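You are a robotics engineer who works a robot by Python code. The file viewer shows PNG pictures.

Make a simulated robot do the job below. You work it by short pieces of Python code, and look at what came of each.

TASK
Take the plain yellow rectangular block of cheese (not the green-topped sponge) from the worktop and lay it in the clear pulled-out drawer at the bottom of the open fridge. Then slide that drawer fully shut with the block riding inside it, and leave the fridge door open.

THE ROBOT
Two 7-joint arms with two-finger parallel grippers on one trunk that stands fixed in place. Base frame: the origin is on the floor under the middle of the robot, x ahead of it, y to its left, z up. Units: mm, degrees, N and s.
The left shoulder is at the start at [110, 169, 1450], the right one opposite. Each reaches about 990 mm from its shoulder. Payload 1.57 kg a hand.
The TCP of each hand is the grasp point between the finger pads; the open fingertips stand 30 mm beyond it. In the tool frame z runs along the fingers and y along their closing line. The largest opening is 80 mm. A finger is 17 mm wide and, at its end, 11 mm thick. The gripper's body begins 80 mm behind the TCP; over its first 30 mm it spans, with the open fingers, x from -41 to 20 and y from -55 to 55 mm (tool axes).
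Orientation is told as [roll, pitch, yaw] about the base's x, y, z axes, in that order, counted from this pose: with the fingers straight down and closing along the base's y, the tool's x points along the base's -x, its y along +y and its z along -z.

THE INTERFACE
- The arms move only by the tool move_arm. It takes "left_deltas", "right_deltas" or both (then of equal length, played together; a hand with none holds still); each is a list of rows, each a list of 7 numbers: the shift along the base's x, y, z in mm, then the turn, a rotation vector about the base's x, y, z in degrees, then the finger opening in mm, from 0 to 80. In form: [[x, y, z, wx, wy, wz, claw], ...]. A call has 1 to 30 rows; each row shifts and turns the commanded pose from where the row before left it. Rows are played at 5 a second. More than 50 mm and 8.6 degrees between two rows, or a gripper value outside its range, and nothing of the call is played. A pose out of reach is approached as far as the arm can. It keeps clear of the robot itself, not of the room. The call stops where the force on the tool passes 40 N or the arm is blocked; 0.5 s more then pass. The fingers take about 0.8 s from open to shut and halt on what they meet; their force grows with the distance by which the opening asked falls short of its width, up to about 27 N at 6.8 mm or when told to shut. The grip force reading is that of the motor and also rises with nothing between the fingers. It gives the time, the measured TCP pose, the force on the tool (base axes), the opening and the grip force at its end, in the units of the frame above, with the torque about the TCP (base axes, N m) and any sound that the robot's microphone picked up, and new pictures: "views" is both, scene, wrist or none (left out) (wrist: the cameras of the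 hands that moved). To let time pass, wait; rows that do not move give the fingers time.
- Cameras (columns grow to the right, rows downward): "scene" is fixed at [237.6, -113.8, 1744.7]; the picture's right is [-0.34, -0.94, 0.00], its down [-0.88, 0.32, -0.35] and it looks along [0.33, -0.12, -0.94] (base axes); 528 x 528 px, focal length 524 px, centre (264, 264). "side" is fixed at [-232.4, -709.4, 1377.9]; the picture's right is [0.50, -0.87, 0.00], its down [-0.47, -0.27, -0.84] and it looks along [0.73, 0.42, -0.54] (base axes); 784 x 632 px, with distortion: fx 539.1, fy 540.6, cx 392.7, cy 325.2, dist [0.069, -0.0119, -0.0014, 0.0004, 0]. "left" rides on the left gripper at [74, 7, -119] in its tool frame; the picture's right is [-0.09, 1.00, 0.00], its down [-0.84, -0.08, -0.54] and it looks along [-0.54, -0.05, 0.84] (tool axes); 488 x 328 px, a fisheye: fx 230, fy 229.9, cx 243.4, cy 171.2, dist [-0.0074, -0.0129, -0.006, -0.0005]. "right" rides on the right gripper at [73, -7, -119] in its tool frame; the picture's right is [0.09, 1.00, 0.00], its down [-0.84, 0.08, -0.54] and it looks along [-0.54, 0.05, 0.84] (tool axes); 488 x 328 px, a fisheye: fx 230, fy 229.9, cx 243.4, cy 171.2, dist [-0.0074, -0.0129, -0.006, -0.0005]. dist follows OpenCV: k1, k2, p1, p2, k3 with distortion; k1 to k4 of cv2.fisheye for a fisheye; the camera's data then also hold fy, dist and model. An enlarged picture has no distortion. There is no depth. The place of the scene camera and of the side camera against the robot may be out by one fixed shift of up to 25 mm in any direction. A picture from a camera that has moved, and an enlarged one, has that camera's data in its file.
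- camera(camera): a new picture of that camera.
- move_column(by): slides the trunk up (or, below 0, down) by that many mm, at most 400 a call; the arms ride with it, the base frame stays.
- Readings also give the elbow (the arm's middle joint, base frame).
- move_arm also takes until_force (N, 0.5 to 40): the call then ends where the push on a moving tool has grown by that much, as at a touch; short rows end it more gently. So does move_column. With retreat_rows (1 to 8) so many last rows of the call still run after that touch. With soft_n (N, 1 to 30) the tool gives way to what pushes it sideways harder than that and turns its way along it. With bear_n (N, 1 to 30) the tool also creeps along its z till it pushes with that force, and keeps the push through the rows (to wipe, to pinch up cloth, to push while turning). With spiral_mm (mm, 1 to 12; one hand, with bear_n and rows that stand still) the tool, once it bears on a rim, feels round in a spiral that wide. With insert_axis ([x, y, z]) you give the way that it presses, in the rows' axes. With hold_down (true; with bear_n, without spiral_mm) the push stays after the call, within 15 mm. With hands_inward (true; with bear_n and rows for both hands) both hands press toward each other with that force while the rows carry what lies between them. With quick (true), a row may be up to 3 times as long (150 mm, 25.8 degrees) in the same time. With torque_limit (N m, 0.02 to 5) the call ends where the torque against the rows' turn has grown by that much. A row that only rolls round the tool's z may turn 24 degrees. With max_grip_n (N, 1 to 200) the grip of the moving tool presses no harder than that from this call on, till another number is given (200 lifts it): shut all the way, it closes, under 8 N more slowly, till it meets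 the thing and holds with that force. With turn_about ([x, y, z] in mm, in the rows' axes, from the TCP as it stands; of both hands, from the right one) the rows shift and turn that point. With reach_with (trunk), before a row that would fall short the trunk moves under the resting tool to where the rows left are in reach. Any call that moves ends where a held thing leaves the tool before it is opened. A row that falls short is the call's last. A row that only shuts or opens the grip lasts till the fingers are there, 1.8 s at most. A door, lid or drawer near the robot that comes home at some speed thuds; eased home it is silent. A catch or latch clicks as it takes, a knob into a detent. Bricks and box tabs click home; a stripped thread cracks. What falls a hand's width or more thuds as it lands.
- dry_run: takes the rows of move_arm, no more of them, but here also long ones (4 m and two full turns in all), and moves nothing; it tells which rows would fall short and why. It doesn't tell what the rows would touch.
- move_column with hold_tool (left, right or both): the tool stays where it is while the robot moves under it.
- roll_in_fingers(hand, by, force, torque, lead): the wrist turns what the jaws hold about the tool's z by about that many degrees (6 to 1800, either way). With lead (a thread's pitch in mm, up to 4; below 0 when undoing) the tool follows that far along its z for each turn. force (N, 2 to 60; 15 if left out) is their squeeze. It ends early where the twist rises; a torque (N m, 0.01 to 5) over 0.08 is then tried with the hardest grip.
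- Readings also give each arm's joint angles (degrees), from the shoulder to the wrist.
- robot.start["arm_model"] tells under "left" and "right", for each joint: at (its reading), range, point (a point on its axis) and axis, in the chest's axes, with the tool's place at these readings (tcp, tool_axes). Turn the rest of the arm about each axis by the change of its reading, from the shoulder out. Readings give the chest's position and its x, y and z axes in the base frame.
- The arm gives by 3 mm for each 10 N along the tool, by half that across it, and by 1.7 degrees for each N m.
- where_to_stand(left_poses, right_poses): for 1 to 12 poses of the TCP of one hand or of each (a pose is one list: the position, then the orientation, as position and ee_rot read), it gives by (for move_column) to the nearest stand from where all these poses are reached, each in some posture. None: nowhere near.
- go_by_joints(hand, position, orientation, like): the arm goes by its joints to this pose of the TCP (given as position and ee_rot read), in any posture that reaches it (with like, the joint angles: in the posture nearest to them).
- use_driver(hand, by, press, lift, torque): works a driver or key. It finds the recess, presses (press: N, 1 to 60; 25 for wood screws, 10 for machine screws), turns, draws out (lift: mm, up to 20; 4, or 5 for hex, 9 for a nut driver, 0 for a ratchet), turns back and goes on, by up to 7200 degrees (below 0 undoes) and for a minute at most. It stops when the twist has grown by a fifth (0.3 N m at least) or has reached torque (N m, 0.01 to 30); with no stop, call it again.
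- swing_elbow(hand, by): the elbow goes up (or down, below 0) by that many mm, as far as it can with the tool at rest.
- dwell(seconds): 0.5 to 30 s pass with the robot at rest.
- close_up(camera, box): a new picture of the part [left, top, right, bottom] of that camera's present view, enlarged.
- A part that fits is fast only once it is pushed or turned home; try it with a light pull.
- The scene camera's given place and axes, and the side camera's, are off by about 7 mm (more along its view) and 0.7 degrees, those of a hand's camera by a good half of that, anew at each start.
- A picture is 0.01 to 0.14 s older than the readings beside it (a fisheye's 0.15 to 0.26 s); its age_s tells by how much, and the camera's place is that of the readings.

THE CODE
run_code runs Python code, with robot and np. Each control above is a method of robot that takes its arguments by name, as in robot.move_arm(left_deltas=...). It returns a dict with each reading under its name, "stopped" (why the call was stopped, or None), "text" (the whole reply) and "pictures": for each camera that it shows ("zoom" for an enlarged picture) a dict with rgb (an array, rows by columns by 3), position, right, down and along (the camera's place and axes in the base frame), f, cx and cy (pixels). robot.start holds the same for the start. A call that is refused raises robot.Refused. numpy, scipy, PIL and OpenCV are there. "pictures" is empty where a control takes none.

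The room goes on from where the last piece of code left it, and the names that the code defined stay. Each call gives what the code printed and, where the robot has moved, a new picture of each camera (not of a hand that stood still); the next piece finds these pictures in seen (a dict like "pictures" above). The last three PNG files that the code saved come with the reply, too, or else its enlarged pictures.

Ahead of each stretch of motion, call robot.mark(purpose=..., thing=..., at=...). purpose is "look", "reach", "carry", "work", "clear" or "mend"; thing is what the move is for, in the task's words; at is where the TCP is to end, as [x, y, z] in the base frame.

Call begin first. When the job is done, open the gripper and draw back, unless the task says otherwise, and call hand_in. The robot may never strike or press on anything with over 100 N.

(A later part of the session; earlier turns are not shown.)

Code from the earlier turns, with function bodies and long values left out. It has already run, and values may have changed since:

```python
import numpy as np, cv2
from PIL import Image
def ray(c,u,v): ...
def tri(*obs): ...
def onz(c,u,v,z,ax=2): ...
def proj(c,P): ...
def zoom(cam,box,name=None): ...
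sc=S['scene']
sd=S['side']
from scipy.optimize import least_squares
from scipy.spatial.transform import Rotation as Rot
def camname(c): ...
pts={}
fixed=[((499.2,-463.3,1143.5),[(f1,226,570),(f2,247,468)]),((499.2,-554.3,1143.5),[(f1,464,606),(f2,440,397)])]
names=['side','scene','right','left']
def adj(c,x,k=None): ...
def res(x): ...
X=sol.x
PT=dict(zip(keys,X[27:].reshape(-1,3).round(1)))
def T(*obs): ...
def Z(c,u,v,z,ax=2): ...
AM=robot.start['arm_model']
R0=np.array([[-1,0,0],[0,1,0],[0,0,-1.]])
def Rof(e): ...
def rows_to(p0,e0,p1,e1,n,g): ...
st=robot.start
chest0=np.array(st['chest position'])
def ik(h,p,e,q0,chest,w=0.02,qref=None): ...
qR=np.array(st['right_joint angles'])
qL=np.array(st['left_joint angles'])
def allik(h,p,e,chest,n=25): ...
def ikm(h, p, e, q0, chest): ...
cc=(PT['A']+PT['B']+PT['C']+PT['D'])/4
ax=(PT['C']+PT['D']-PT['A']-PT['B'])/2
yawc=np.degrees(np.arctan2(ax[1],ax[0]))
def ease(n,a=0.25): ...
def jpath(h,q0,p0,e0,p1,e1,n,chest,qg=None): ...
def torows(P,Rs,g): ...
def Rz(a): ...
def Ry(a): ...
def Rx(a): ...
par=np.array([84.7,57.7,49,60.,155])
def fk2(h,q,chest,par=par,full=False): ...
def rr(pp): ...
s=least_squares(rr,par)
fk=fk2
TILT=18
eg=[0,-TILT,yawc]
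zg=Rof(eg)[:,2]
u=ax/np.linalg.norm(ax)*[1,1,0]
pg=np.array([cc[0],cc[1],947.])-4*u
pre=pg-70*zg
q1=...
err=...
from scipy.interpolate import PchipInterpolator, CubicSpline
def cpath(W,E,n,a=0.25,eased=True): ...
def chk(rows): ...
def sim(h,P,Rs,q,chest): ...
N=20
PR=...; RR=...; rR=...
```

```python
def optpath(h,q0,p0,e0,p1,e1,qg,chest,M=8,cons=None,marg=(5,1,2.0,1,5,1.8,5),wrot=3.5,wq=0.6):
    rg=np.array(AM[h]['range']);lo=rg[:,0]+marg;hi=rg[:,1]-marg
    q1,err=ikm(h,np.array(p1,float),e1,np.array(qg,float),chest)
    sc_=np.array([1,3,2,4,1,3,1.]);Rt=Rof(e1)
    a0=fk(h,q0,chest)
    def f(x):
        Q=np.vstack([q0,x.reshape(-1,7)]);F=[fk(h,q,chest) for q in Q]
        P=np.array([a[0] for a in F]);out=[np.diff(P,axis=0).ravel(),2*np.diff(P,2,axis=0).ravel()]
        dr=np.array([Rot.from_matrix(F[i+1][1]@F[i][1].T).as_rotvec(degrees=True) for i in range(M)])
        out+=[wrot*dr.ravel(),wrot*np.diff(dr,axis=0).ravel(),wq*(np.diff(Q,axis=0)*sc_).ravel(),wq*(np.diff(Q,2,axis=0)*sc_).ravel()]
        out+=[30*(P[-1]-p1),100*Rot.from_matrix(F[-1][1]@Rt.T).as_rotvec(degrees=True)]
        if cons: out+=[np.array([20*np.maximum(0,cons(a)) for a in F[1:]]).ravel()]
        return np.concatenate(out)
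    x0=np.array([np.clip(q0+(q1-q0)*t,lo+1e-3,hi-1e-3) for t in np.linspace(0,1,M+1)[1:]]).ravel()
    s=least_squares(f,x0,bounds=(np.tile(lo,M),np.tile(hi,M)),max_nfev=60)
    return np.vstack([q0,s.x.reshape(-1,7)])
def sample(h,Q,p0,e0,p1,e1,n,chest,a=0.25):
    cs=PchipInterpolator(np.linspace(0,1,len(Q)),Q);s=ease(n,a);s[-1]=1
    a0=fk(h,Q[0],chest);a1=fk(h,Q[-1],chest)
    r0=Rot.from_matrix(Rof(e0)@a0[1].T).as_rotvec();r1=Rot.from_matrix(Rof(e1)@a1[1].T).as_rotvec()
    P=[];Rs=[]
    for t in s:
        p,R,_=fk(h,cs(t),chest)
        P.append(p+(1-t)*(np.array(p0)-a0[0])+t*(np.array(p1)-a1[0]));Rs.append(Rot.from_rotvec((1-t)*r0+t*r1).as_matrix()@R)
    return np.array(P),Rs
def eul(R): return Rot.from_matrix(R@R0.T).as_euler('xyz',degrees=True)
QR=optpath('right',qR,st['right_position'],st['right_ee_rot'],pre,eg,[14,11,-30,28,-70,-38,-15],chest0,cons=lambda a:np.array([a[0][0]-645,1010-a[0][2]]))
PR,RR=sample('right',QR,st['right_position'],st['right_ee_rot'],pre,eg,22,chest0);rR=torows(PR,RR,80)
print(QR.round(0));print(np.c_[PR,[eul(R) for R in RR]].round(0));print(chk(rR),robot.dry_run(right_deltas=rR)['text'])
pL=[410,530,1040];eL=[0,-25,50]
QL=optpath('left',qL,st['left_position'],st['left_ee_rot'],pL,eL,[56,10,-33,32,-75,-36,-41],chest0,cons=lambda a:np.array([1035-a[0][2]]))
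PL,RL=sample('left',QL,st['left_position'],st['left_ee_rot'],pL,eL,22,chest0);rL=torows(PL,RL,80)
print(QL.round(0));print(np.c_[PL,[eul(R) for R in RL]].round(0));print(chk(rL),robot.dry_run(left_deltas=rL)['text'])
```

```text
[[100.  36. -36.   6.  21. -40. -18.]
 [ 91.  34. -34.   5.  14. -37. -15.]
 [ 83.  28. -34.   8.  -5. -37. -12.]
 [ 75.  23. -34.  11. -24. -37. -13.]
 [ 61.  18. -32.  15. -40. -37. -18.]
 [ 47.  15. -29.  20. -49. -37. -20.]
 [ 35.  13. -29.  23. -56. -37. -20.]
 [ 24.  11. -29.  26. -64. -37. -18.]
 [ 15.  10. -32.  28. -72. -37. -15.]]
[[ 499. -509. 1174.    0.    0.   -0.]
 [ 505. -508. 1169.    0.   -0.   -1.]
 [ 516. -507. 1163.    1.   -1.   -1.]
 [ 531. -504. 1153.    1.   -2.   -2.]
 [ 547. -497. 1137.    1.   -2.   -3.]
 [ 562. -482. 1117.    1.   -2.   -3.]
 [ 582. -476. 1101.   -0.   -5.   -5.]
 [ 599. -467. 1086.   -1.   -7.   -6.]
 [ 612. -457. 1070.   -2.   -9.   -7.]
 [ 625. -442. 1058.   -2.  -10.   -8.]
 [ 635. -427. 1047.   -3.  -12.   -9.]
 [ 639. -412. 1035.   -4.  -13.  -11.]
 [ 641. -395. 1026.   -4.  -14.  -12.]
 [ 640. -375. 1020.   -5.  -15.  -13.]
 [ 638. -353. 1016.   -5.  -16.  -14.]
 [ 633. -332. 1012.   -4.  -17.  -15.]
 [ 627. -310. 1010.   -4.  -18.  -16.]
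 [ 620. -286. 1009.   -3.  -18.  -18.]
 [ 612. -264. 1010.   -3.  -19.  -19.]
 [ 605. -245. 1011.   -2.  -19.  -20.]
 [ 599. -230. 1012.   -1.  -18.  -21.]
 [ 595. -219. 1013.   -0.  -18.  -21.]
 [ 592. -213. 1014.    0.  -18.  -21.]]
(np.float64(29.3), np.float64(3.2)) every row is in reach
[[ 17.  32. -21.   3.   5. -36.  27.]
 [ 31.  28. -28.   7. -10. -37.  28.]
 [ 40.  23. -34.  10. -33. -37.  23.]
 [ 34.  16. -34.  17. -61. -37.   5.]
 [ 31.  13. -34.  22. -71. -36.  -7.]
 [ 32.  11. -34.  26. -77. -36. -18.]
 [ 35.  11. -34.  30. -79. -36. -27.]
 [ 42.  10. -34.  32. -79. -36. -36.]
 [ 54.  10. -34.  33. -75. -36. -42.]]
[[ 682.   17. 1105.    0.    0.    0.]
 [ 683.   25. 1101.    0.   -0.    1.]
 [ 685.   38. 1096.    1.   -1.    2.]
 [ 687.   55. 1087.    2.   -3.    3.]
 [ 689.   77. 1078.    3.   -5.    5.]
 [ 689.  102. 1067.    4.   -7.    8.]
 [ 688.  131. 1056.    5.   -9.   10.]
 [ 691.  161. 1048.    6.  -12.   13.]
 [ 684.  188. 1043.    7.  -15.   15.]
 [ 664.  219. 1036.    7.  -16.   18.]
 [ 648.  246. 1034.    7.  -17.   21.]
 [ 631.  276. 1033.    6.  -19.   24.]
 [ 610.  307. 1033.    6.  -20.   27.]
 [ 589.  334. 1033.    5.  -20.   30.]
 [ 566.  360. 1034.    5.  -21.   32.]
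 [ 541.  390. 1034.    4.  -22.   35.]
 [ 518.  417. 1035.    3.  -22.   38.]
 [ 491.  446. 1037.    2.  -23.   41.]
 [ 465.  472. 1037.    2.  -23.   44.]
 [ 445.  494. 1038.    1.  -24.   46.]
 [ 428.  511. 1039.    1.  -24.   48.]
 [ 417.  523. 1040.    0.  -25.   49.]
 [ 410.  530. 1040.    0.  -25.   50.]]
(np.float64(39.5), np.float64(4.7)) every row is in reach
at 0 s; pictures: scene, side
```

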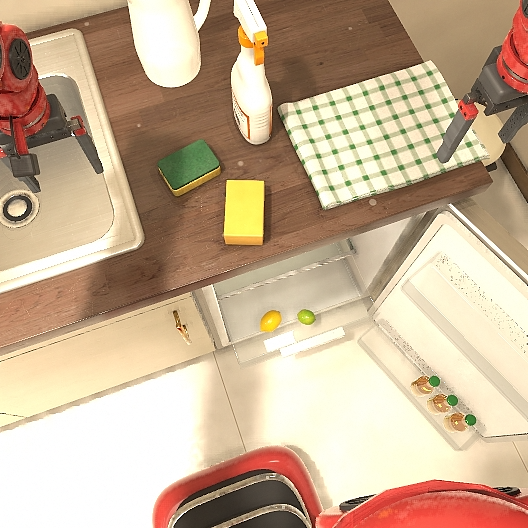

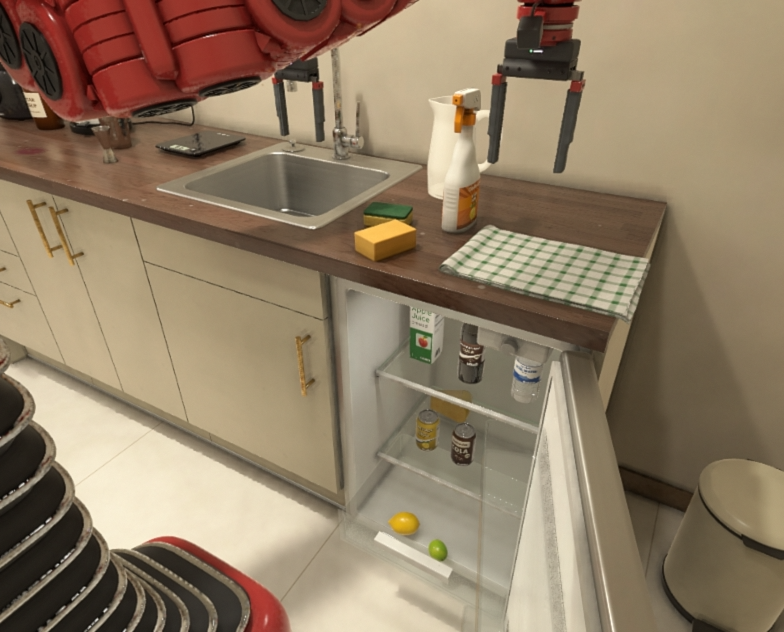

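```python
t=robot.dry_run(right_deltas=rR,left_deltas=rL)['text'];print(t)
Pa=list(PR[::2])+[pg,pg+[-15,-5,38],np.array([520,-290,985.]),np.array([455,-360,970.]),np.array([425,-380,900.])]
Ra=list(RR[::2])+[Rof(eg),Rof(eg),Rof([0,-18,-28]),Rof([0,-16,-40]),Rof([0,-18,-55])]
t2=robot.dry_run(right_deltas=torows(np.array(Pa),Ra,80))['text'];print(t2)
if t=='every row is in reach' and t2==t:
    robot.mark(purpose='reach',thing='block of cheese',at=[float(x) for x in pre])
    r=robot.move_arm(right_deltas=rR,left_deltas=rL,views='both');print(r['text'])
```

```text
every row is in reach
every row is in reach
time_s: 6.2
left_position: [408.3, 531.4, 1041.8]
left_ee_rot: [0.0, -25.3, 49.9]
left_contact_force: [0.6, -0.4, -0.2]
left_moment: [-0.01, -0.01, 0.0]
left_gripper_width: 80.0
left_finger_force: 0.1
left_joint angles: [51.9, 10.3, -30.3, 33.4, -71.0, -38.2, -42.7]
left_elbow: [359.8, 275.3, 1187.6]
right_position: [591.2, -211.6, 1015.8]
right_ee_rot: [-0.3, -18.0, -21.4]
right_contact_force: [-0.5, 0.4, 1.2]
right_moment: [0.03, 0.02, 0.0]
right_gripper_width: 79.9
right_finger_force: 0.1
right_joint angles: [12.8, 10.7, -30.7, 28.6, -71.9, -37.8, -16.3]
right_elbow: [375.6, -68.8, 1179.5]
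left joints allow a turn about the tool's z of: [130.0, -210.0]
right joints allow a turn about the tool's z of: [180.0, -150.0]
trunk travel left (down, up): [-764.0, 126.0]
chest position: [2.6, 1.1, 1367.8]
chest axes: [[1.0, 0.0001, -0.0024], [-0.0001, 1.0, -0.0006], [0.0024, 0.0006, 1.0]]
at 6 s; pictures: scene, right, left, side
```

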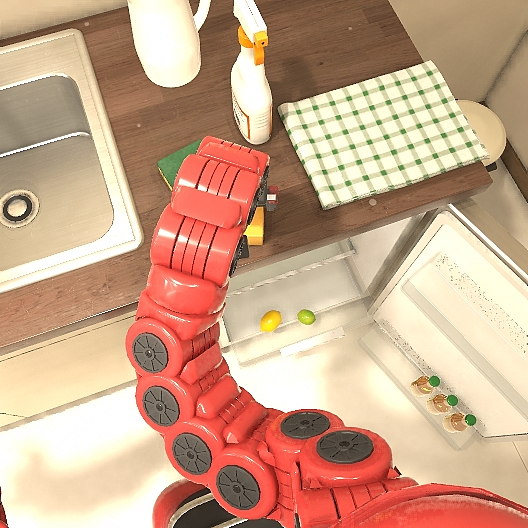

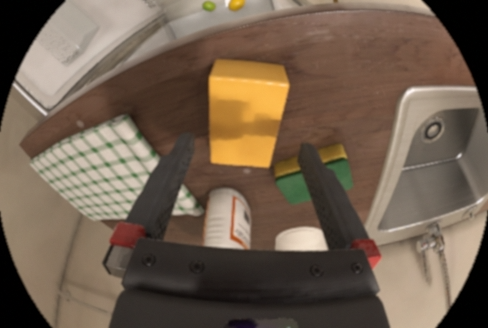

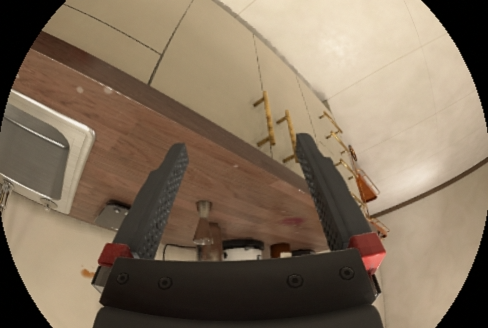

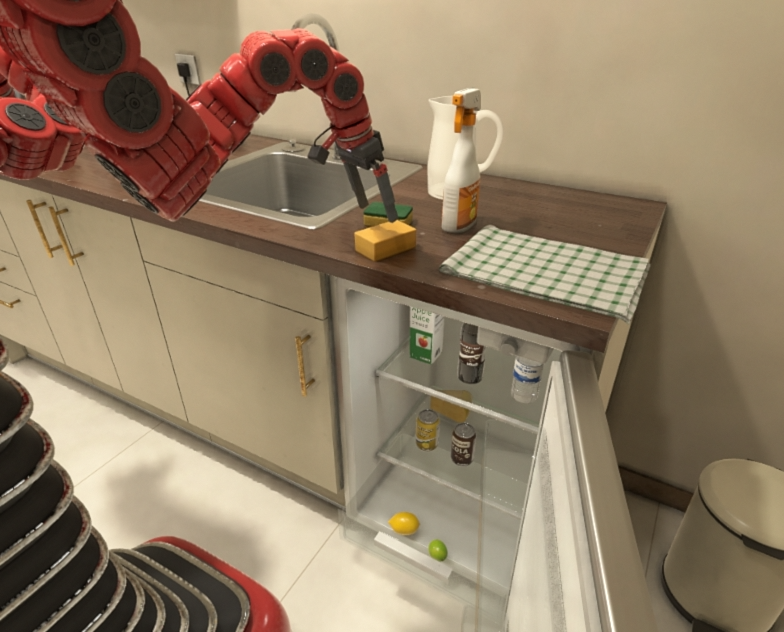

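```python
cur=r
h1=zoom('right',[170,40,330,200],'a.png')
h2=zoom('side',[300,120,440,270],'b.png')
for k in ['A','B','C','D',"A'","B'"]: print(k,proj(h1,PT[k]).round(0))
Rt=Rof(cur['right_ee_rot']);p=np.array(cur['right_position'])
tips=[p+Rt@[0,s*45.5,30] for s in(1,-1)]
print('tips',proj(h1,[p+Rt@[8.5,s*40,30] for s in(1,-1)]).round(0),proj(adj(h2,X),tips).round(0))
print(fk('right',cur['right_joint angles'],np.array(cur['chest position']))[0])
```

```text
A [[350. 165.]]
B [[121. 144.]]
C [[133. 387.]]
D [[286. 399.]]
A' [[335. 105.]]
B' [[138.  83.]]
tips [[371. 321.]
 [ 80. 296.]] [[365. 368.]
 [492. 427.]]
[ 586.80680405 -208.98957048 1021.35190966]
at 6 s; pictures: a.png, b.png
```

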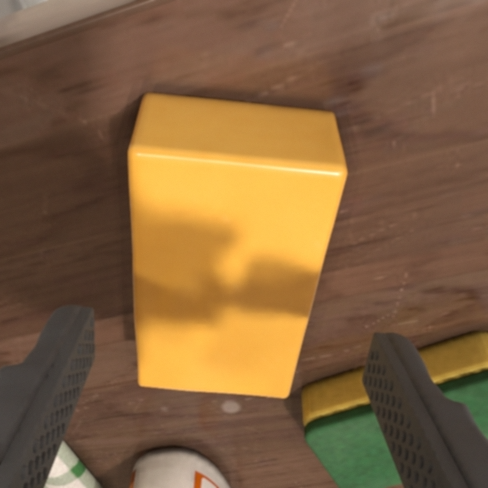

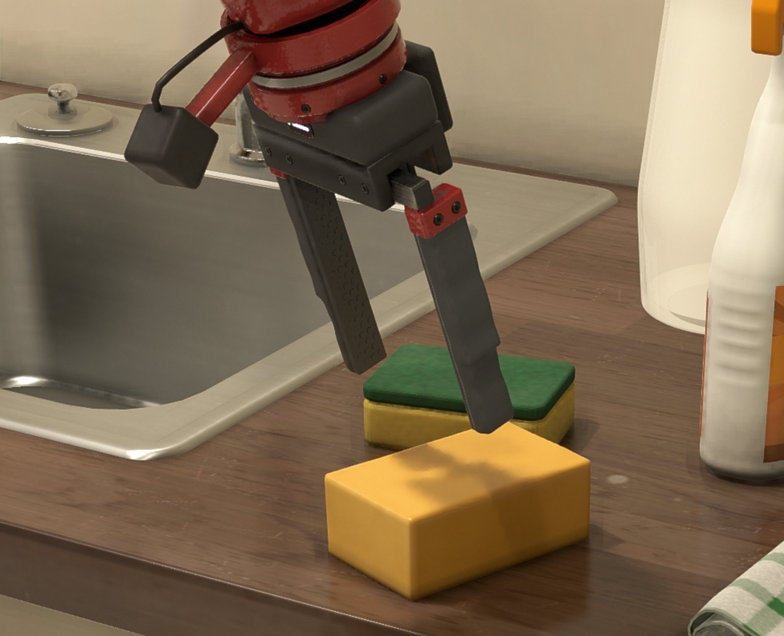

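```python
def cn(c):
    if 'name' in c: return c['name']
    return camname(c)
h1['name']='right'
def adj2(c,x):
    k=cn(c);i=names.index(k);d=x[6*i:6*i+6];c=dict(c)
    B=np.stack([c['right'],c['down'],c['along']],1)
    R=B@Rot.from_rotvec(np.radians(d[3:])).as_matrix()
    c['position']=c['position']+(d[:3] if i<2 else B@d[:3]);c['right'],c['down'],c['along']=R.T
    return c
for k,uv in {'A':(347,173),'B':(128,149),'C':(138,386),'D':(288,398),"A'":(334,112),"B'":(146,93)}.items(): pts[k]=pts[k]+[(h1,*uv)]
fixed+= [(tips[0],[(h2,366,367)]),(tips[1],[(h2,490,427)])]
def ba():
    keys=list(pts)
    def res(x):
        out=[];P=x[27:].reshape(-1,3)
        for p,obs in list(zip(P,[pts[k] for k in keys]))+fixed:
            for c,u,v in obs:
                o,d=ray(adj2(c,x),u,v);q=np.array(p)-o
                s=np.linalg.norm(q)*(0.001 if cn(c) in('side','scene') else 0.002)+0.7
                out+=list(np.cross(q,d)/s)
        sh=x[24:27]
        for i,n in enumerate(names):
            d=x[6*i:6*i+6]
            out+=(list((d[:3]-sh)/5)+list(d[3:]/0.45)) if i<2 else (list(d[:3]/2.5)+list(d[3:]/0.3))
        return np.array(out+list(sh/12))
    x0=np.r_[np.zeros(27),np.concatenate([tri(*pts[k])[0] for k in keys])]
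    s=least_squares(res,x0);print(s.cost,s.x[:24].reshape(4,6).round(2))
    return s.x,dict(zip(keys,s.x[27:].reshape(-1,3).round(1)))
X2,PT=ba()
for k in PT:print(k,PT[k])
print('tips',proj(adj2(h1,X2),[p+Rt@[sx*6,s*40,30] for s in(1,-1) for sx in (1,-1)]).round(0))
cc=(PT['A']+PT['B']+PT['C']+PT['D'])/4
ax=(PT['C']+PT['D']-PT['A']-PT['B'])/2;yawc=np.degrees(np.arctan2(ax[1],ax[0]));print(cc,yawc,np.linalg.norm(ax),Rt.T@(cc-p))
```

```text
21.664217137368183 [[ 3.32 -5.32 -8.41 -0.29  0.4   0.27]
 [-1.09 -5.65 -4.39 -0.01 -0.04 -0.03]
 [-0.55  0.3  -3.34  0.06 -0.17 -0.01]
 [-0.08  1.6   0.01 -0.12 -0.08 -0.11]]
A [ 580.7 -174.5  948.4]
B [ 556.9 -233.4  949.7]
C [ 651.8 -270.3  949.6]
D [ 675.7 -211.6  948.9]
A' [ 579.8 -175.1  911.6]
B' [ 557.5 -233.   910.8]
lemon [ 609.6 -278.7  111. ]
lime [ 585.2 -391.   104.4]
hLb [ 501.4 -264.7  195.9]
hLf [ 478.8 -264.5  193.1]
hRb [ 501.  -464.5  194.3]
hRf [ 476.8 -464.2  191.6]
drop [ 566.6 -443.8  909.9]
cap1 [ 261.  -635.6  248.9]
cap2 [ 197.7 -659.1  248.6]
cap3 [ 131.9 -682.5  245.7]
TL [ 487.4 -142.1  216. ]
shelfL [ 709.  -138.4  212. ]
tips [[370. 330.]
 [360. 367.]
 [ 87. 306.]
 [ 88. 345.]]
[ 616.275 -222.45   949.15 ] -21.289807011229232 101.90457546155618 [-5.37274646 -0.57658057 71.82967197]
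at 6 s; pictures: none, as the robot has not moved
```

```python
u=ax/np.linalg.norm(ax)*[1,1,0];eg=[0,-18,yawc]
pg=np.array([cc[0],cc[1],946.5])-4*u
P,Rs=cpath([cur['right_position'],pg],[cur['right_ee_rot'],eg],6,a=0.35)
rows=torows(P,Rs,80)
print(robot.dry_run(right_deltas=rows)['text'])
robot.mark(purpose='reach',thing='block of cheese',at=[float(x) for x in pg])
r=robot.move_arm(right_deltas=rows+[[0,0,0,0,0,0,0]],max_grip_n=16,views='both');print(r['text']);cur=r
```

```text
every row is in reach
time_s: 9.0
left_position: [408.0, 531.1, 1041.5]
left_ee_rot: [0.1, -25.3, 49.8]
left_contact_force: [0.1, 0.1, 0.5]
left_moment: [0.01, 0.02, 0.0]
left_gripper_width: 80.0
left_finger_force: 0.1
left_joint angles: [52.1, 10.3, -30.9, 33.4, -71.9, -38.0, -43.1]
left_elbow: [359.3, 271.0, 1189.1]
right_position: [609.6, -220.2, 945.9]
right_ee_rot: [0.4, -17.9, -21.2]
right_contact_force: [0.7, -0.7, 0.2]
right_moment: [-0.07, 0.0, 0.01]
right_gripper_width: 62.6
right_finger_force: 15.8
right_joint angles: [21.7, 8.4, -29.5, 25.3, -60.0, -34.3, -10.1]
right_elbow: [374.3, -94.7, 1134.1]
right joints allow a turn about the tool's z of: [180.0, -170.0]
trunk travel left (down, up): [-764.0, 126.0]
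chest position: [3.9, 0.2, 1367.1]
chest axes: [[1.0, 0.0, -0.0024], [0.0, 1.0, -0.0006], [0.0024, 0.0006, 1.0]]
at 9 s; pictures: scene, right, side
```

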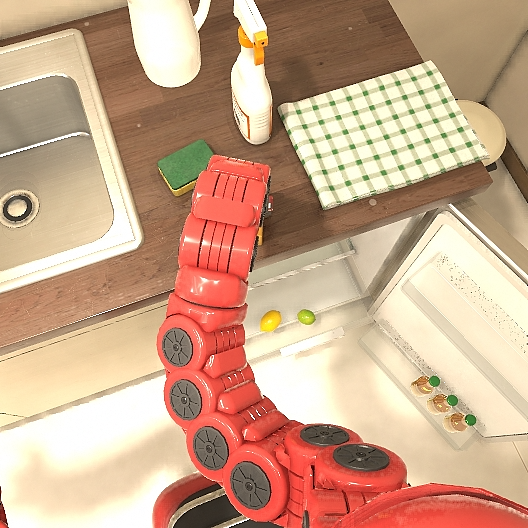

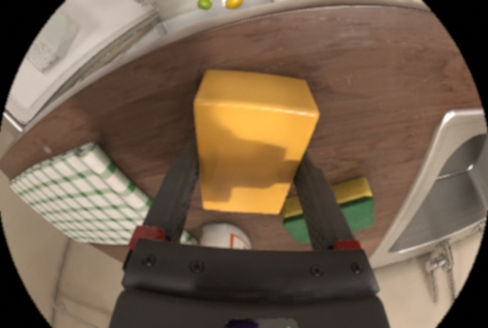

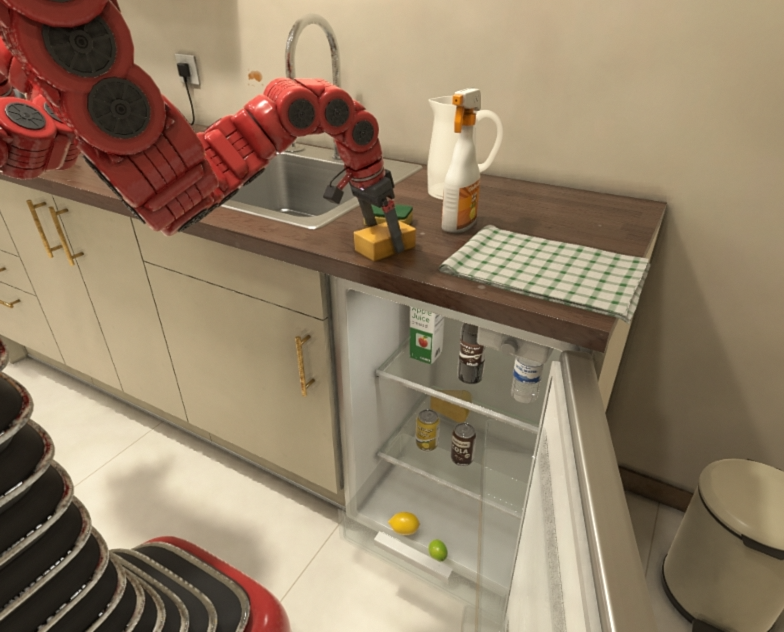

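```python
pgm=np.array(cur['right_position']);Rg=Rof(cur['right_ee_rot'])
cheese=np.array([[*PT[k][:2],z] for k in 'ABCD' for z in (910.5,949)])
chT=(cheese-pgm)@Rg
hand=np.array([[x,y,z] for x in(-41,20) for y in(-58,58) for z in(-80,-125)]+[[x,y,30] for x in(-8.5,8.5) for y in(-51,51)]+[[x,y,z] for x,z in((88,-109),(107,-138),(60,-125)) for y in(-27,13)])
def body(a): return np.vstack([hand,chT])@a[1].T+a[0]
nb=np.array([-0.342,0.940,0])  # normal of door bins, toward the robot
def binclear(Pp): 
    Pp=np.atleast_2d(Pp);d=Pp-[456,-514,0];s=d@np.array([-0.94,-0.342,0]);n=d@nb
    return np.where(s>0,n,np.hypot(np.maximum(n,0),s))
chest=np.array(cur['chest position']);qn=np.array(cur['right_joint angles'])
off=pgm-fk('right',qn,chest)[0];print(off)
for p,e in [([430,-385,985],[0,-18,-55]),([430,-400,985],[0,-18,-45]),([430,-410,985],[0,-15,-55]),([435,-410,980],[0,-18,-70]),([440,-410,980],[0,-18,-90]),([430,-410,965],[0,-18,-60])]:
    q,err=ikm('right',np.array(p)-off,e,qn,chest);a=fk('right',q,chest+off,full=True);B=body(a)
    print(p,e,q.round(0),round(err),'xmax',B[:,0].max().round(),a[2][:,0].max().round(),'bin',binclear(B).min().round(),binclear(a[2]).min().round(),'low link',a[2][a[2][:-3,2].argmin()].round())
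def T2(*obs): return tri(*[(adj2(c,X2),u,v) for c,u,v in obs])
def Z2(c,u,v,z,ax=2): return onz(adj2(c,X2),u,v,z,ax)
print('base',[Z2(sd,*p,238,0) for p in [(190,542),(230,567),(283,615)]],T2((sd,168,538),(sc,160,497)))
```

```text
[ 1.05268658 -0.80388033 -6.2948351 ]
[430, -385, 985] [0, -18, -55] [ 23.   7. -31.  36. -84. -36. -24.] 0 xmax 490.0 430.0 bin 67.0 132.0 low link [ 262. -100. 1117.]
[430, -400, 985] [0, -18, -45] [ 28.   7. -31.  36. -81. -37. -37.] 0 xmax 494.0 430.0 bin 51.0 117.0 low link [ 268. -113. 1119.]
[430, -410, 985] [0, -15, -55] [ 32.   8. -31.  34. -82. -38. -25.] 0 xmax 490.0 430.0 bin 43.0 107.0 low link [ 276. -127. 1122.]
[435, -410, 980] [0, -18, -70] [ 29.   8. -30.  33. -83. -36.  -6.] 0 xmax 494.0 435.0 bin 47.0 106.0 low link [ 269. -118. 1114.]
[440, -410, 980] [0, -18, -90] [ 31.   8. -30.  31. -86. -37.  19.] 0 xmax 498.0 440.0 bin 48.0 105.0 low link [ 275. -126. 1116.]
[430, -410, 965] [0, -18, -60] [ 30.   6. -30.  34. -78. -36. -17.] 0 xmax 487.0 430.0 bin 45.0 107.0 low link [ 259. -115. 1109.]
base [array([238. ,  99.7, 231.3]), array([238. , -25.2, 225.8]), array([ 238. , -169.3,  156.8])] (array([236.7, 181. , 194.1]), [1.3, 1.3])
at 9 s; pictures: none, as the robot has not moved
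```

```python
pc=[430,-395,982];ec=[0,-17,-65]
P,Rs=cpath([pgm,pgm+[-3,0,24],[575,-245,982],[500,-330,984],pc],[cur['right_ee_rot'],eg,[0,-18,-27],[0,-18,-46],ec],15)
rows=torows(P,Rs,0);print(np.c_[P,[eul(R) for R in Rs]].round(0))
t=robot.dry_run(right_deltas=rows)['text'];print(chk(rows),t)
if t=='every row is in reach':
    robot.mark(purpose='carry',thing='block of cheese',at=[600,-500,118])
    r=robot.move_arm(right_deltas=rows,views='both');print(r['text']);cur=r
```

```text
[[ 610. -220.  946.    0.  -18.  -21.]
 [ 609. -220.  954.    0.  -18.  -21.]
 [ 608. -220.  966.    0.  -18.  -21.]
 [ 600. -224.  975.   -0.  -18.  -22.]
 [ 581. -240.  981.   -0.  -18.  -26.]
 [ 564. -256.  983.    0.  -18.  -29.]
 [ 549. -272.  983.    0.  -18.  -33.]
 [ 535. -289.  984.   -0.  -18.  -37.]
 [ 521. -307.  984.    0.  -18.  -40.]
 [ 506. -324.  984.    0.  -18.  -44.]
 [ 490. -340.  984.    0.  -18.  -49.]
 [ 474. -355.  984.    0.  -18.  -53.]
 [ 458. -371.  983.    0.  -18.  -57.]
 [ 444. -383.  983.    0.  -17.  -61.]
 [ 435. -391.  982.    0.  -17.  -64.]
 [ 430. -395.  982.    0.  -17.  -65.]]
(np.float64(26.3), np.float64(4.5)) every row is in reach
time_s: 12.6
left_position: [407.3, 530.8, 1042.2]
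left_ee_rot: [0.1, -25.3, 49.8]
left_contact_force: [-0.8, 0.3, 0.2]
left_moment: [0.03, 0.01, 0.02]
left_gripper_width: 80.0
left_finger_force: 0.1
left_joint angles: [51.9, 10.5, -30.8, 33.4, -72.1, -38.1, -43.1]
left_elbow: [360.5, 274.5, 1187.9]
right_position: [429.9, -397.5, 981.8]
right_ee_rot: [-0.2, -17.4, -65.1]
right_contact_force: [-0.1, -0.3, -3.6]
right_moment: [0.01, 0.01, 0.01]
right_gripper_width: 61.6
right_finger_force: 14.5
right_joint angles: [25.1, 7.5, -29.0, 34.7, -82.7, -37.1, -12.0]
right_elbow: [358.4, -151.3, 1151.5]
right joints allow a turn about the tool's z of: [180.0, -160.0]
trunk travel left (down, up): [-764.0, 126.0]
chest position: [3.5, -0.9, 1364.9]
chest axes: [[1.0, 0.0, -0.0024], [0.0, 1.0, -0.0002], [0.0024, 0.0002, 1.0]]
at 13 s; pictures: scene, right, side
```

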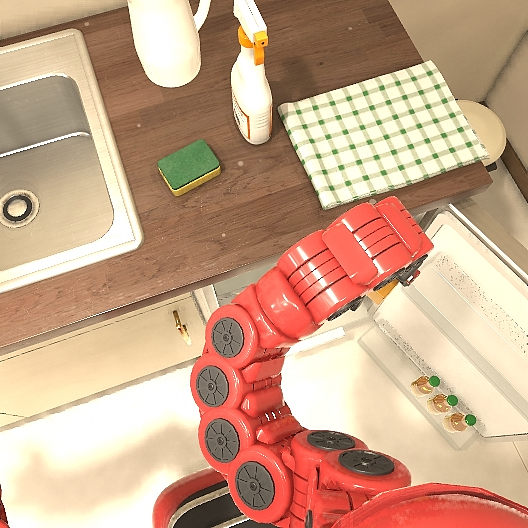

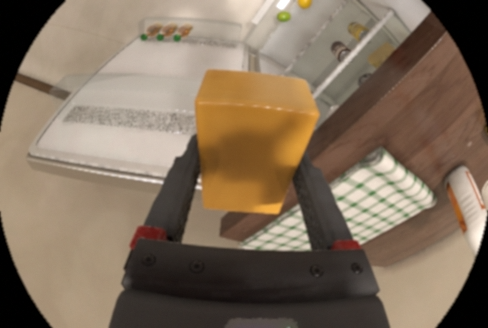

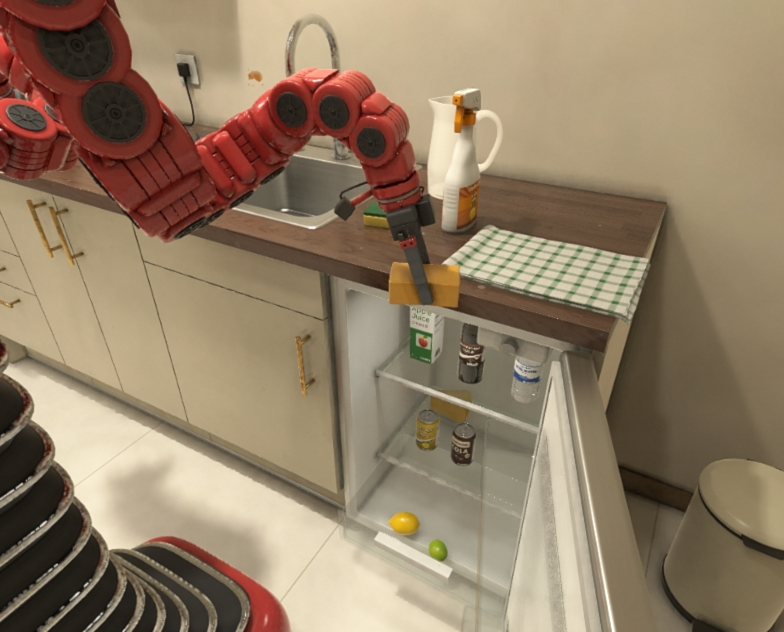

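```python
for h in('left','right'):
    a=fk(h,cur[h+'_joint angles'],np.array(cur['chest position']),full=True);print(h,a[2][:,0].max().round(),a[2][:,1].min().round(),a[2][:,1].max().round())
robot.mark(purpose='carry',thing='block of cheese',at=[600,-500,118])
r=robot.move_column(by=-400);print(r['text']);cur=r
```

```text
left 405.0 170.0 532.0
right 429.0 -396.0 -111.0
time_s: 18.2
left_position: [407.4, 532.6, 643.3]
left_ee_rot: [0.1, -25.3, 49.8]
left_contact_force: [0.1, -0.1, 0.1]
left_moment: [-0.01, -0.03, -0.02]
left_gripper_width: 80.0
left_finger_force: 0.0
left_joint angles: [52.2, 10.4, -31.3, 33.3, -72.6, -37.9, -43.2]
left_elbow: [361.0, 274.7, 793.7]
right_position: [430.4, -396.8, 582.5]
right_ee_rot: [-0.3, -17.3, -65.0]
right_contact_force: [0.4, -0.3, -2.7]
right_moment: [0.0, 0.02, 0.03]
right_gripper_width: 61.6
right_finger_force: 14.6
right_joint angles: [25.7, 7.5, -29.8, 34.5, -83.5, -36.8, -12.0]
right_elbow: [358.3, -149.6, 757.0]
trunk travel left (down, up): [-364.0, 526.0]
chest position: [3.3, -0.8, 965.6]
chest axes: [[1.0, 0.0, -0.0024], [0.0, 1.0, -0.0002], [0.0024, 0.0002, 1.0]]
at 18 s; pictures: scene, right, left, side
```

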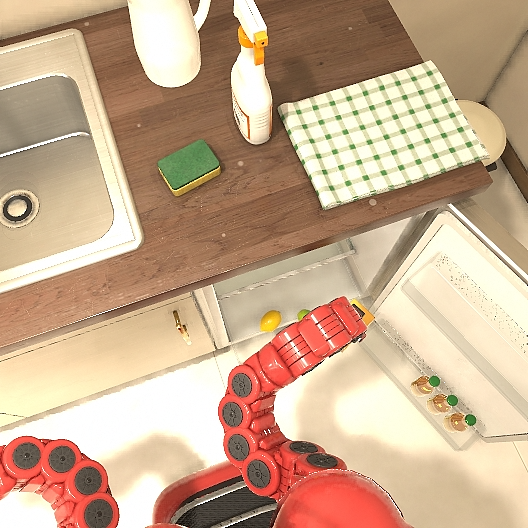

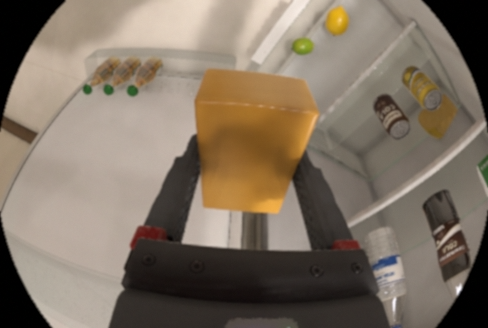

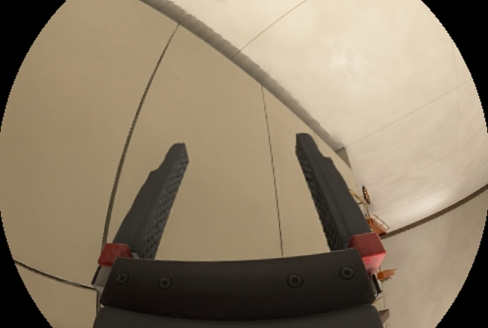

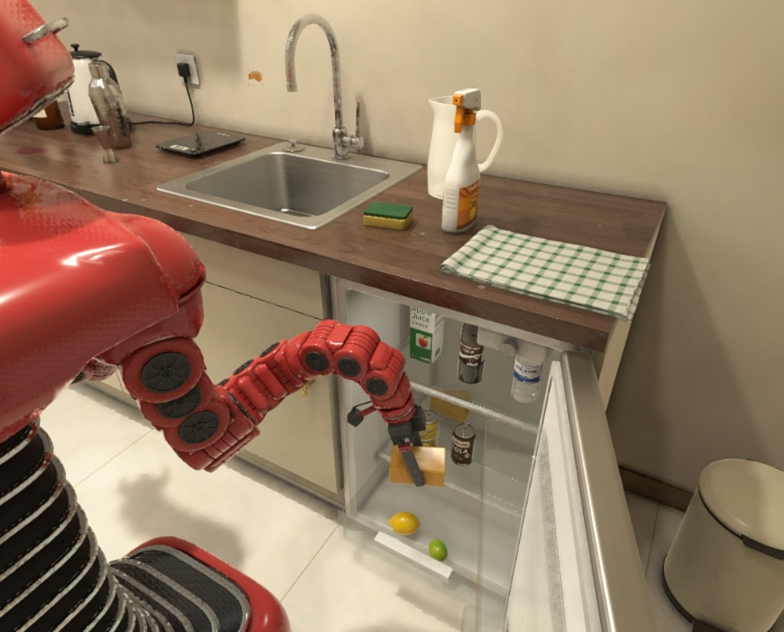

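```python
k1=zoom('right',[240,0,440,130],'a.png');k1['name']='right'
for k in ['lemon','lime','hLb','hLf','hRb','hRf','shelfL']: print(k,proj(adj2(k1,X2),PT[k]).round(0))
p0=np.array(cur['right_position']);e0=cur['right_ee_rot']
for dz in (300,320):
  for tx,ty,yaw in [(600,-500,-90),(610,-500,-90),(620,-500,-70)]:
    o=np.array([0,0,dz]);et=[0.3,-17.9,yaw]
    W=[p0,np.array([510,-440,280])+o,np.array([tx-5,ty+5,255])+o,np.array([tx,ty,190])+o,np.array([tx,ty,105])+o]
    P,Rs=cpath(W,[e0,[0,-18,(yaw-65)/2],et,et,et],16)
    print(dz,tx,ty,yaw,robot.dry_run(right_deltas=torows(P,Rs,0))['text'])
    Q,Er=sim('right',P-off,Rs,np.array(cur['right_joint angles']),np.array(cur['chest position']));print(Er.max().round(),Q[-1].round(0))
```

```text
lemon [[125. 292.]]
lime [[ 73. 340.]]
hLb [[101. 246.]]
hLf [[ 90. 234.]]
hRb [[ 24. 367.]]
hRf [[ 14. 360.]]
shelfL [[284. 241.]]
300 600 -500 -90 every row is in reach
0.0 [ 34.  21.  -5.   3. -22. -23.  71.]
300 610 -500 -90 right hand would fall short: row 15, 16 (row 15: the arm can't take that pose from this posture; short by 5.0 mm and 0.0 degrees; the last pose is in reach with the trunk moved by -50.0 mm; with reach_with the robot looks for a place from which the rows are in reach)
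4.0 [ 27.  23.  -1.   0. -19. -20.  72.]
300 620 -500 -70 every row is in reach
0.0 [ 37.  20.  -6.   4. -20. -21.  50.]
320 600 -500 -90 every row is in reach
0.0 [ 40.  19.  -9.   6. -26. -25.  69.]
320 610 -500 -90 every row is in reach
0.0 [ 34.  21.  -5.   3. -22. -24.  71.]
320 620 -500 -70 every row is in reach
0.0 [ 42.  19.  -9.   7. -23. -24.  48.]
at 18 s; pictures: scene, side, a.png
```

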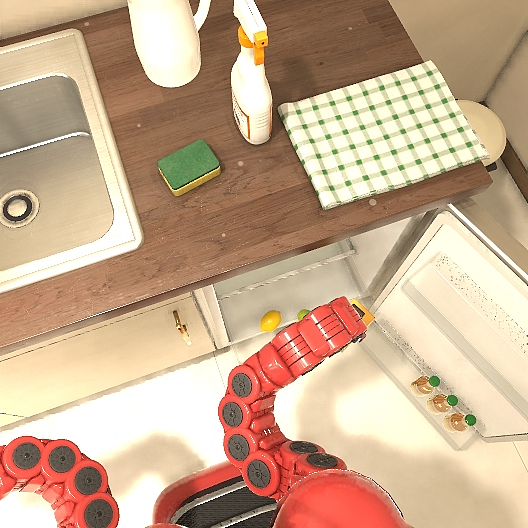

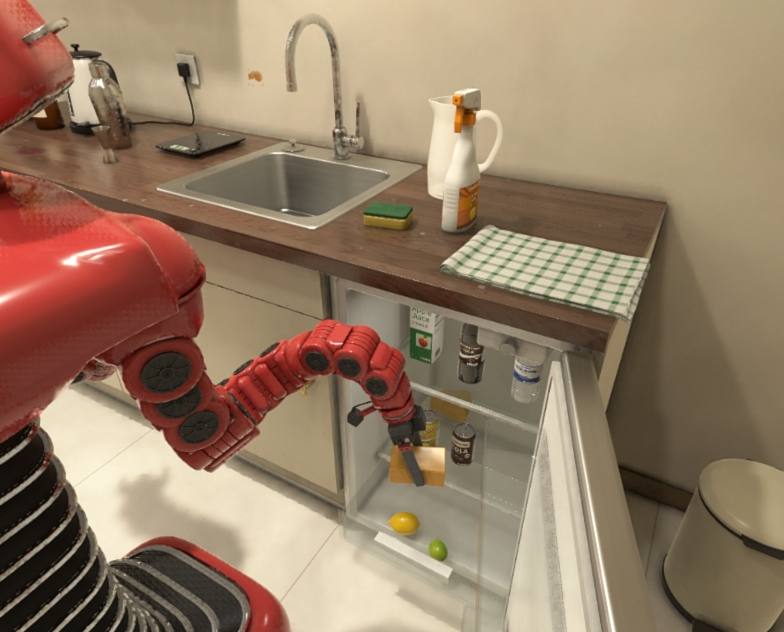

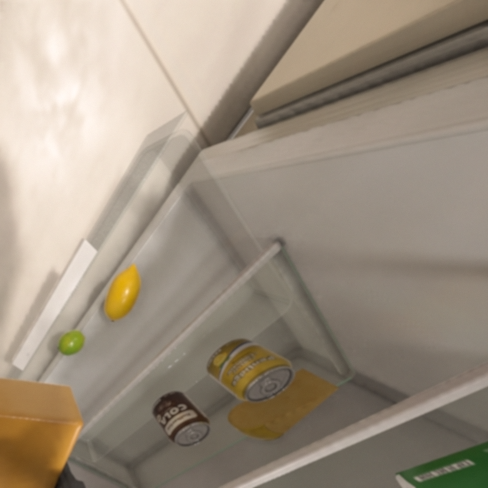

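```python
for k,uv in {'lemon':(122,292),'lime':(71,342),'hLb':(97,251),'hLf':(86,240),'hRb':(22,370),'hRf':(13,363),'shelfL':(279,246),'TL':(186,112)}.items(): pts[k]=pts[k]+[(k1,*uv)]
X2,PT=ba()
for k in ['lemon','lime','hLb','hLf','hRb','hRf','shelfL','TL']:print(k,PT[k])
robot.mark(purpose='carry',thing='block of cheese',at=[600,-500,118])
r=robot.move_column(by=-310);print(r['text']);cur=r
```

```text
37.06923443752105 [[ 2.45 -4.33 -6.12 -0.45  0.51  0.17]
 [ 0.62 -2.45 -4.96 -0.06  0.27 -0.02]
 [-1.39  0.62 -5.51  0.19 -0.19 -0.21]
 [ 0.07  1.1  -0.27 -0.07 -0.17 -0.16]]
lemon [ 605.2 -281.5  110.6]
lime [ 581.2 -394.7  105.6]
hLb [ 497.6 -269.3  198.2]
hLf [ 475.5 -269.1  195.4]
hRb [ 497.  -468.5  198.2]
hRf [ 473.7 -468.   194.3]
shelfL [ 705.9 -142.4  212.6]
TL [ 491.2 -146.5  209.5]
time_s: 22.5
left_position: [407.2, 530.9, 332.9]
left_ee_rot: [0.1, -25.3, 49.8]
left_contact_force: [0.1, 0.2, -0.2]
left_moment: [0.02, 0.0, 0.03]
left_gripper_width: 80.0
left_finger_force: 0.0
left_joint angles: [52.2, 10.5, -31.1, 33.3, -72.4, -38.0, -43.1]
left_elbow: [361.6, 273.1, 482.8]
right_position: [430.1, -395.6, 273.7]
right_ee_rot: [-0.3, -17.1, -65.0]
right_contact_force: [0.1, 0.6, -3.0]
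right_moment: [0.01, 0.01, -0.02]
right_gripper_width: 61.6
right_finger_force: 14.4
right_joint angles: [25.7, 7.5, -29.9, 34.4, -83.8, -36.7, -11.9]
right_elbow: [358.1, -150.3, 446.9]
trunk travel left (down, up): [-54.0, 836.0]
chest position: [-0.5, 0.1, 655.5]
chest axes: [[1.0, 0.0, -0.0025], [0.0, 1.0, -0.0002], [0.0025, 0.0002, 1.0]]
at 23 s; pictures: scene, right, left, side
```

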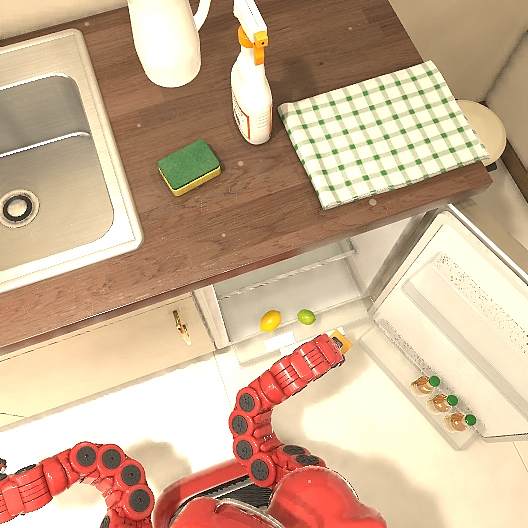

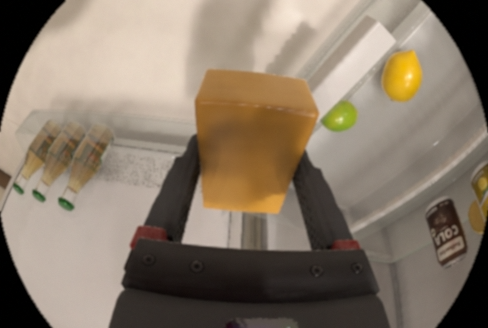

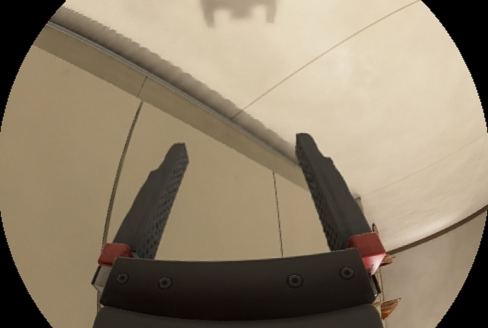

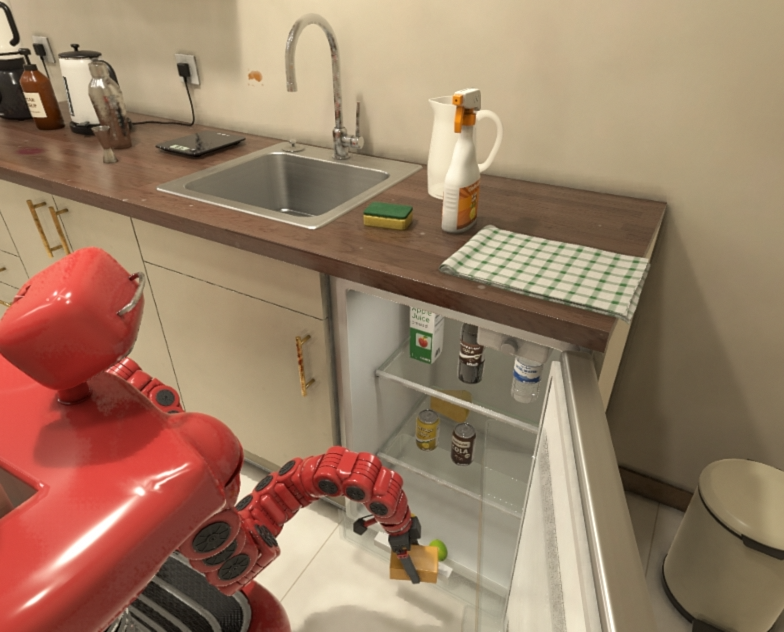

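```python
m1=zoom('right',[300,0,450,140],'a.png');m1['name']='right'
m2=zoom('right',[300,130,470,290],'b.png');m2['name']='right'
for k in ['lemon','lime','hLb','hLf','hRb','hRf','shelfL']: print(k,proj(adj2(m1,X2),PT[k]).round(0))
def draw(c,lines,name):
    im=np.ascontiguousarray(c['rgb']).copy()
    for a,b,col in lines:
        pp=proj(adj2(c,X2),np.linspace(a,b,20))
        for u_,v_ in pp:
            if abs(u_)<5000 and abs(v_)<5000: cv2.circle(im,(int(u_),int(v_)),1,col,-1)
    Image.fromarray(im).save(name)
L=[([704,-142,212],[704,-595,212],(255,0,0)),([504,-145,208],[504,-587,208],(0,0,255)),([504,-587,208],[704,-587,208],(0,0,255)),([504,-587,83],[750,-587,83],(0,160,0))]
draw(m2,L,'c.png')
```

```text
lemon [[186. 390.]]
lime [[ 75. 459.]]
hLb [[193. 330.]]
hLf [[168. 301.]]
hRb [[-11. 524.]]
hRf [[-29. 513.]]
shelfL [[745. 327.]]
at 23 s; pictures: a.png, b.png, c.png
```

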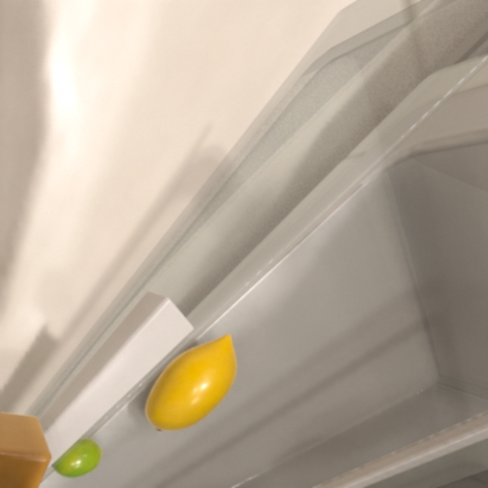

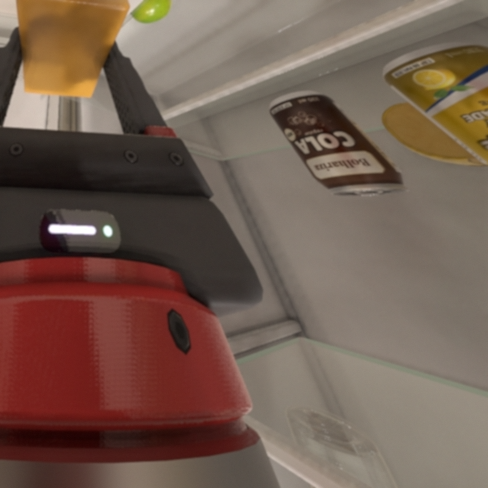

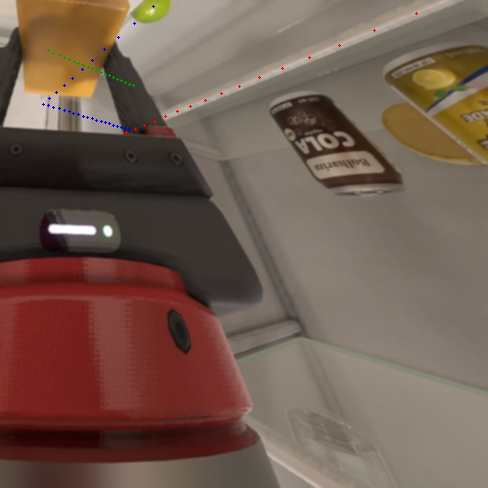

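```python
p0=np.array(cur['right_position']);e0=cur['right_ee_rot'];et=[0.3,-17.9,-90]
W=[p0,[500,-435,280],[570,-480,270],[599,-498,215],[601,-500,142]]
P,Rs=cpath(W,[e0,[0,-18,-75],[0,-18,-86],et,et],17)
for p,R in zip(P,Rs):
    B=body((p,R));m=(B[:,0]>465)&(B[:,0]<520)
    print(p.round(0),'x',B[:,0].min().round(),B[:,0].max().round(),'ymin',B[:,1].min().round(),'z over rim',B[m,2].min().round() if m.any() else None)
rows=torows(P,Rs,0)
t=robot.dry_run(right_deltas=rows+[[0,0,-35,0,0,0,0]])['text'];print(chk(rows),t)
if t=='every row is in reach':
    robot.mark(purpose='carry',thing='block of cheese',at=[601,-500,118])
    r=robot.move_arm(right_deltas=rows,views='both');print(r['text']);cur=r
```

```text
[ 430. -396.  274.] x 346.0 490.0 ymin -461.0 z over rim 237.0
[ 435. -398.  275.] x 352.0 495.0 ymin -464.0 z over rim 238.0
[ 445. -403.  276.] x 364.0 504.0 ymin -469.0 z over rim 240.0
[ 459. -411.  278.] x 382.0 518.0 ymin -476.0 z over rim 242.0
[ 477. -421.  279.] x 404.0 537.0 ymin -486.0 z over rim 244.0
[ 496. -432.  280.] x 424.0 555.0 ymin -496.0 z over rim 244.0
[ 515. -444.  280.] x 445.0 574.0 ymin -507.0 z over rim 244.0
[ 534. -457.  278.] x 468.0 594.0 ymin -519.0 z over rim 242.0
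[ 553. -469.  275.] x 489.0 612.0 ymin -530.0 z over rim 239.0
[ 569. -479.  271.] x 506.0 627.0 ymin -539.0 z over rim 239.0
[ 581. -487.  260.] x 521.0 640.0 ymin -546.0 z over rim None
[ 593. -494.  239.] x 534.0 651.0 ymin -552.0 z over rim None
[ 599. -498.  217.] x 540.0 656.0 ymin -556.0 z over rim None
[ 600. -499.  197.] x 541.0 657.0 ymin -557.0 z over rim None
[ 601. -500.  176.] x 542.0 658.0 ymin -558.0 z over rim None
[ 601. -500.  160.] x 542.0 658.0 ymin -558.0 z over rim None
[ 601. -500.  148.] x 542.0 659.0 ymin -559.0 z over rim None
[ 601. -500.  142.] x 542.0 659.0 ymin -559.0 z over rim None
(np.float64(24.4), np.float64(3.2)) every row is in reach
time_s: 26.8
left_position: [407.4, 530.5, 332.7]
left_ee_rot: [0.1, -25.4, 49.8]
left_contact_force: [0.2, -0.9, 0.1]
left_moment: [0.01, -0.01, 0.02]
left_gripper_width: 80.0
left_finger_force: 0.2
left_joint angles: [52.2, 10.5, -31.2, 33.3, -72.4, -37.9, -43.0]
left_elbow: [361.6, 273.1, 482.8]
right_position: [600.7, -500.7, 141.2]
right_ee_rot: [0.2, -17.8, -90.1]
right_contact_force: [0.0, -0.8, -2.6]
right_moment: [-0.01, -0.01, 0.0]
right_gripper_width: 61.6
right_finger_force: 14.7
right_joint angles: [52.2, 20.2, -16.7, 4.9, -32.6, -26.0, 71.8]
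right_elbow: [428.6, -345.0, 435.6]
right joints allow a turn about the tool's z of: [100.0, -250.0]
trunk travel left (down, up): [-54.0, 836.0]
chest position: [-0.2, -0.3, 655.7]
chest axes: [[1.0, 0.0, -0.0029], [0.0, 1.0, 0.0004], [0.0029, -0.0004, 1.0]]
at 27 s; pictures: scene, right, side
```

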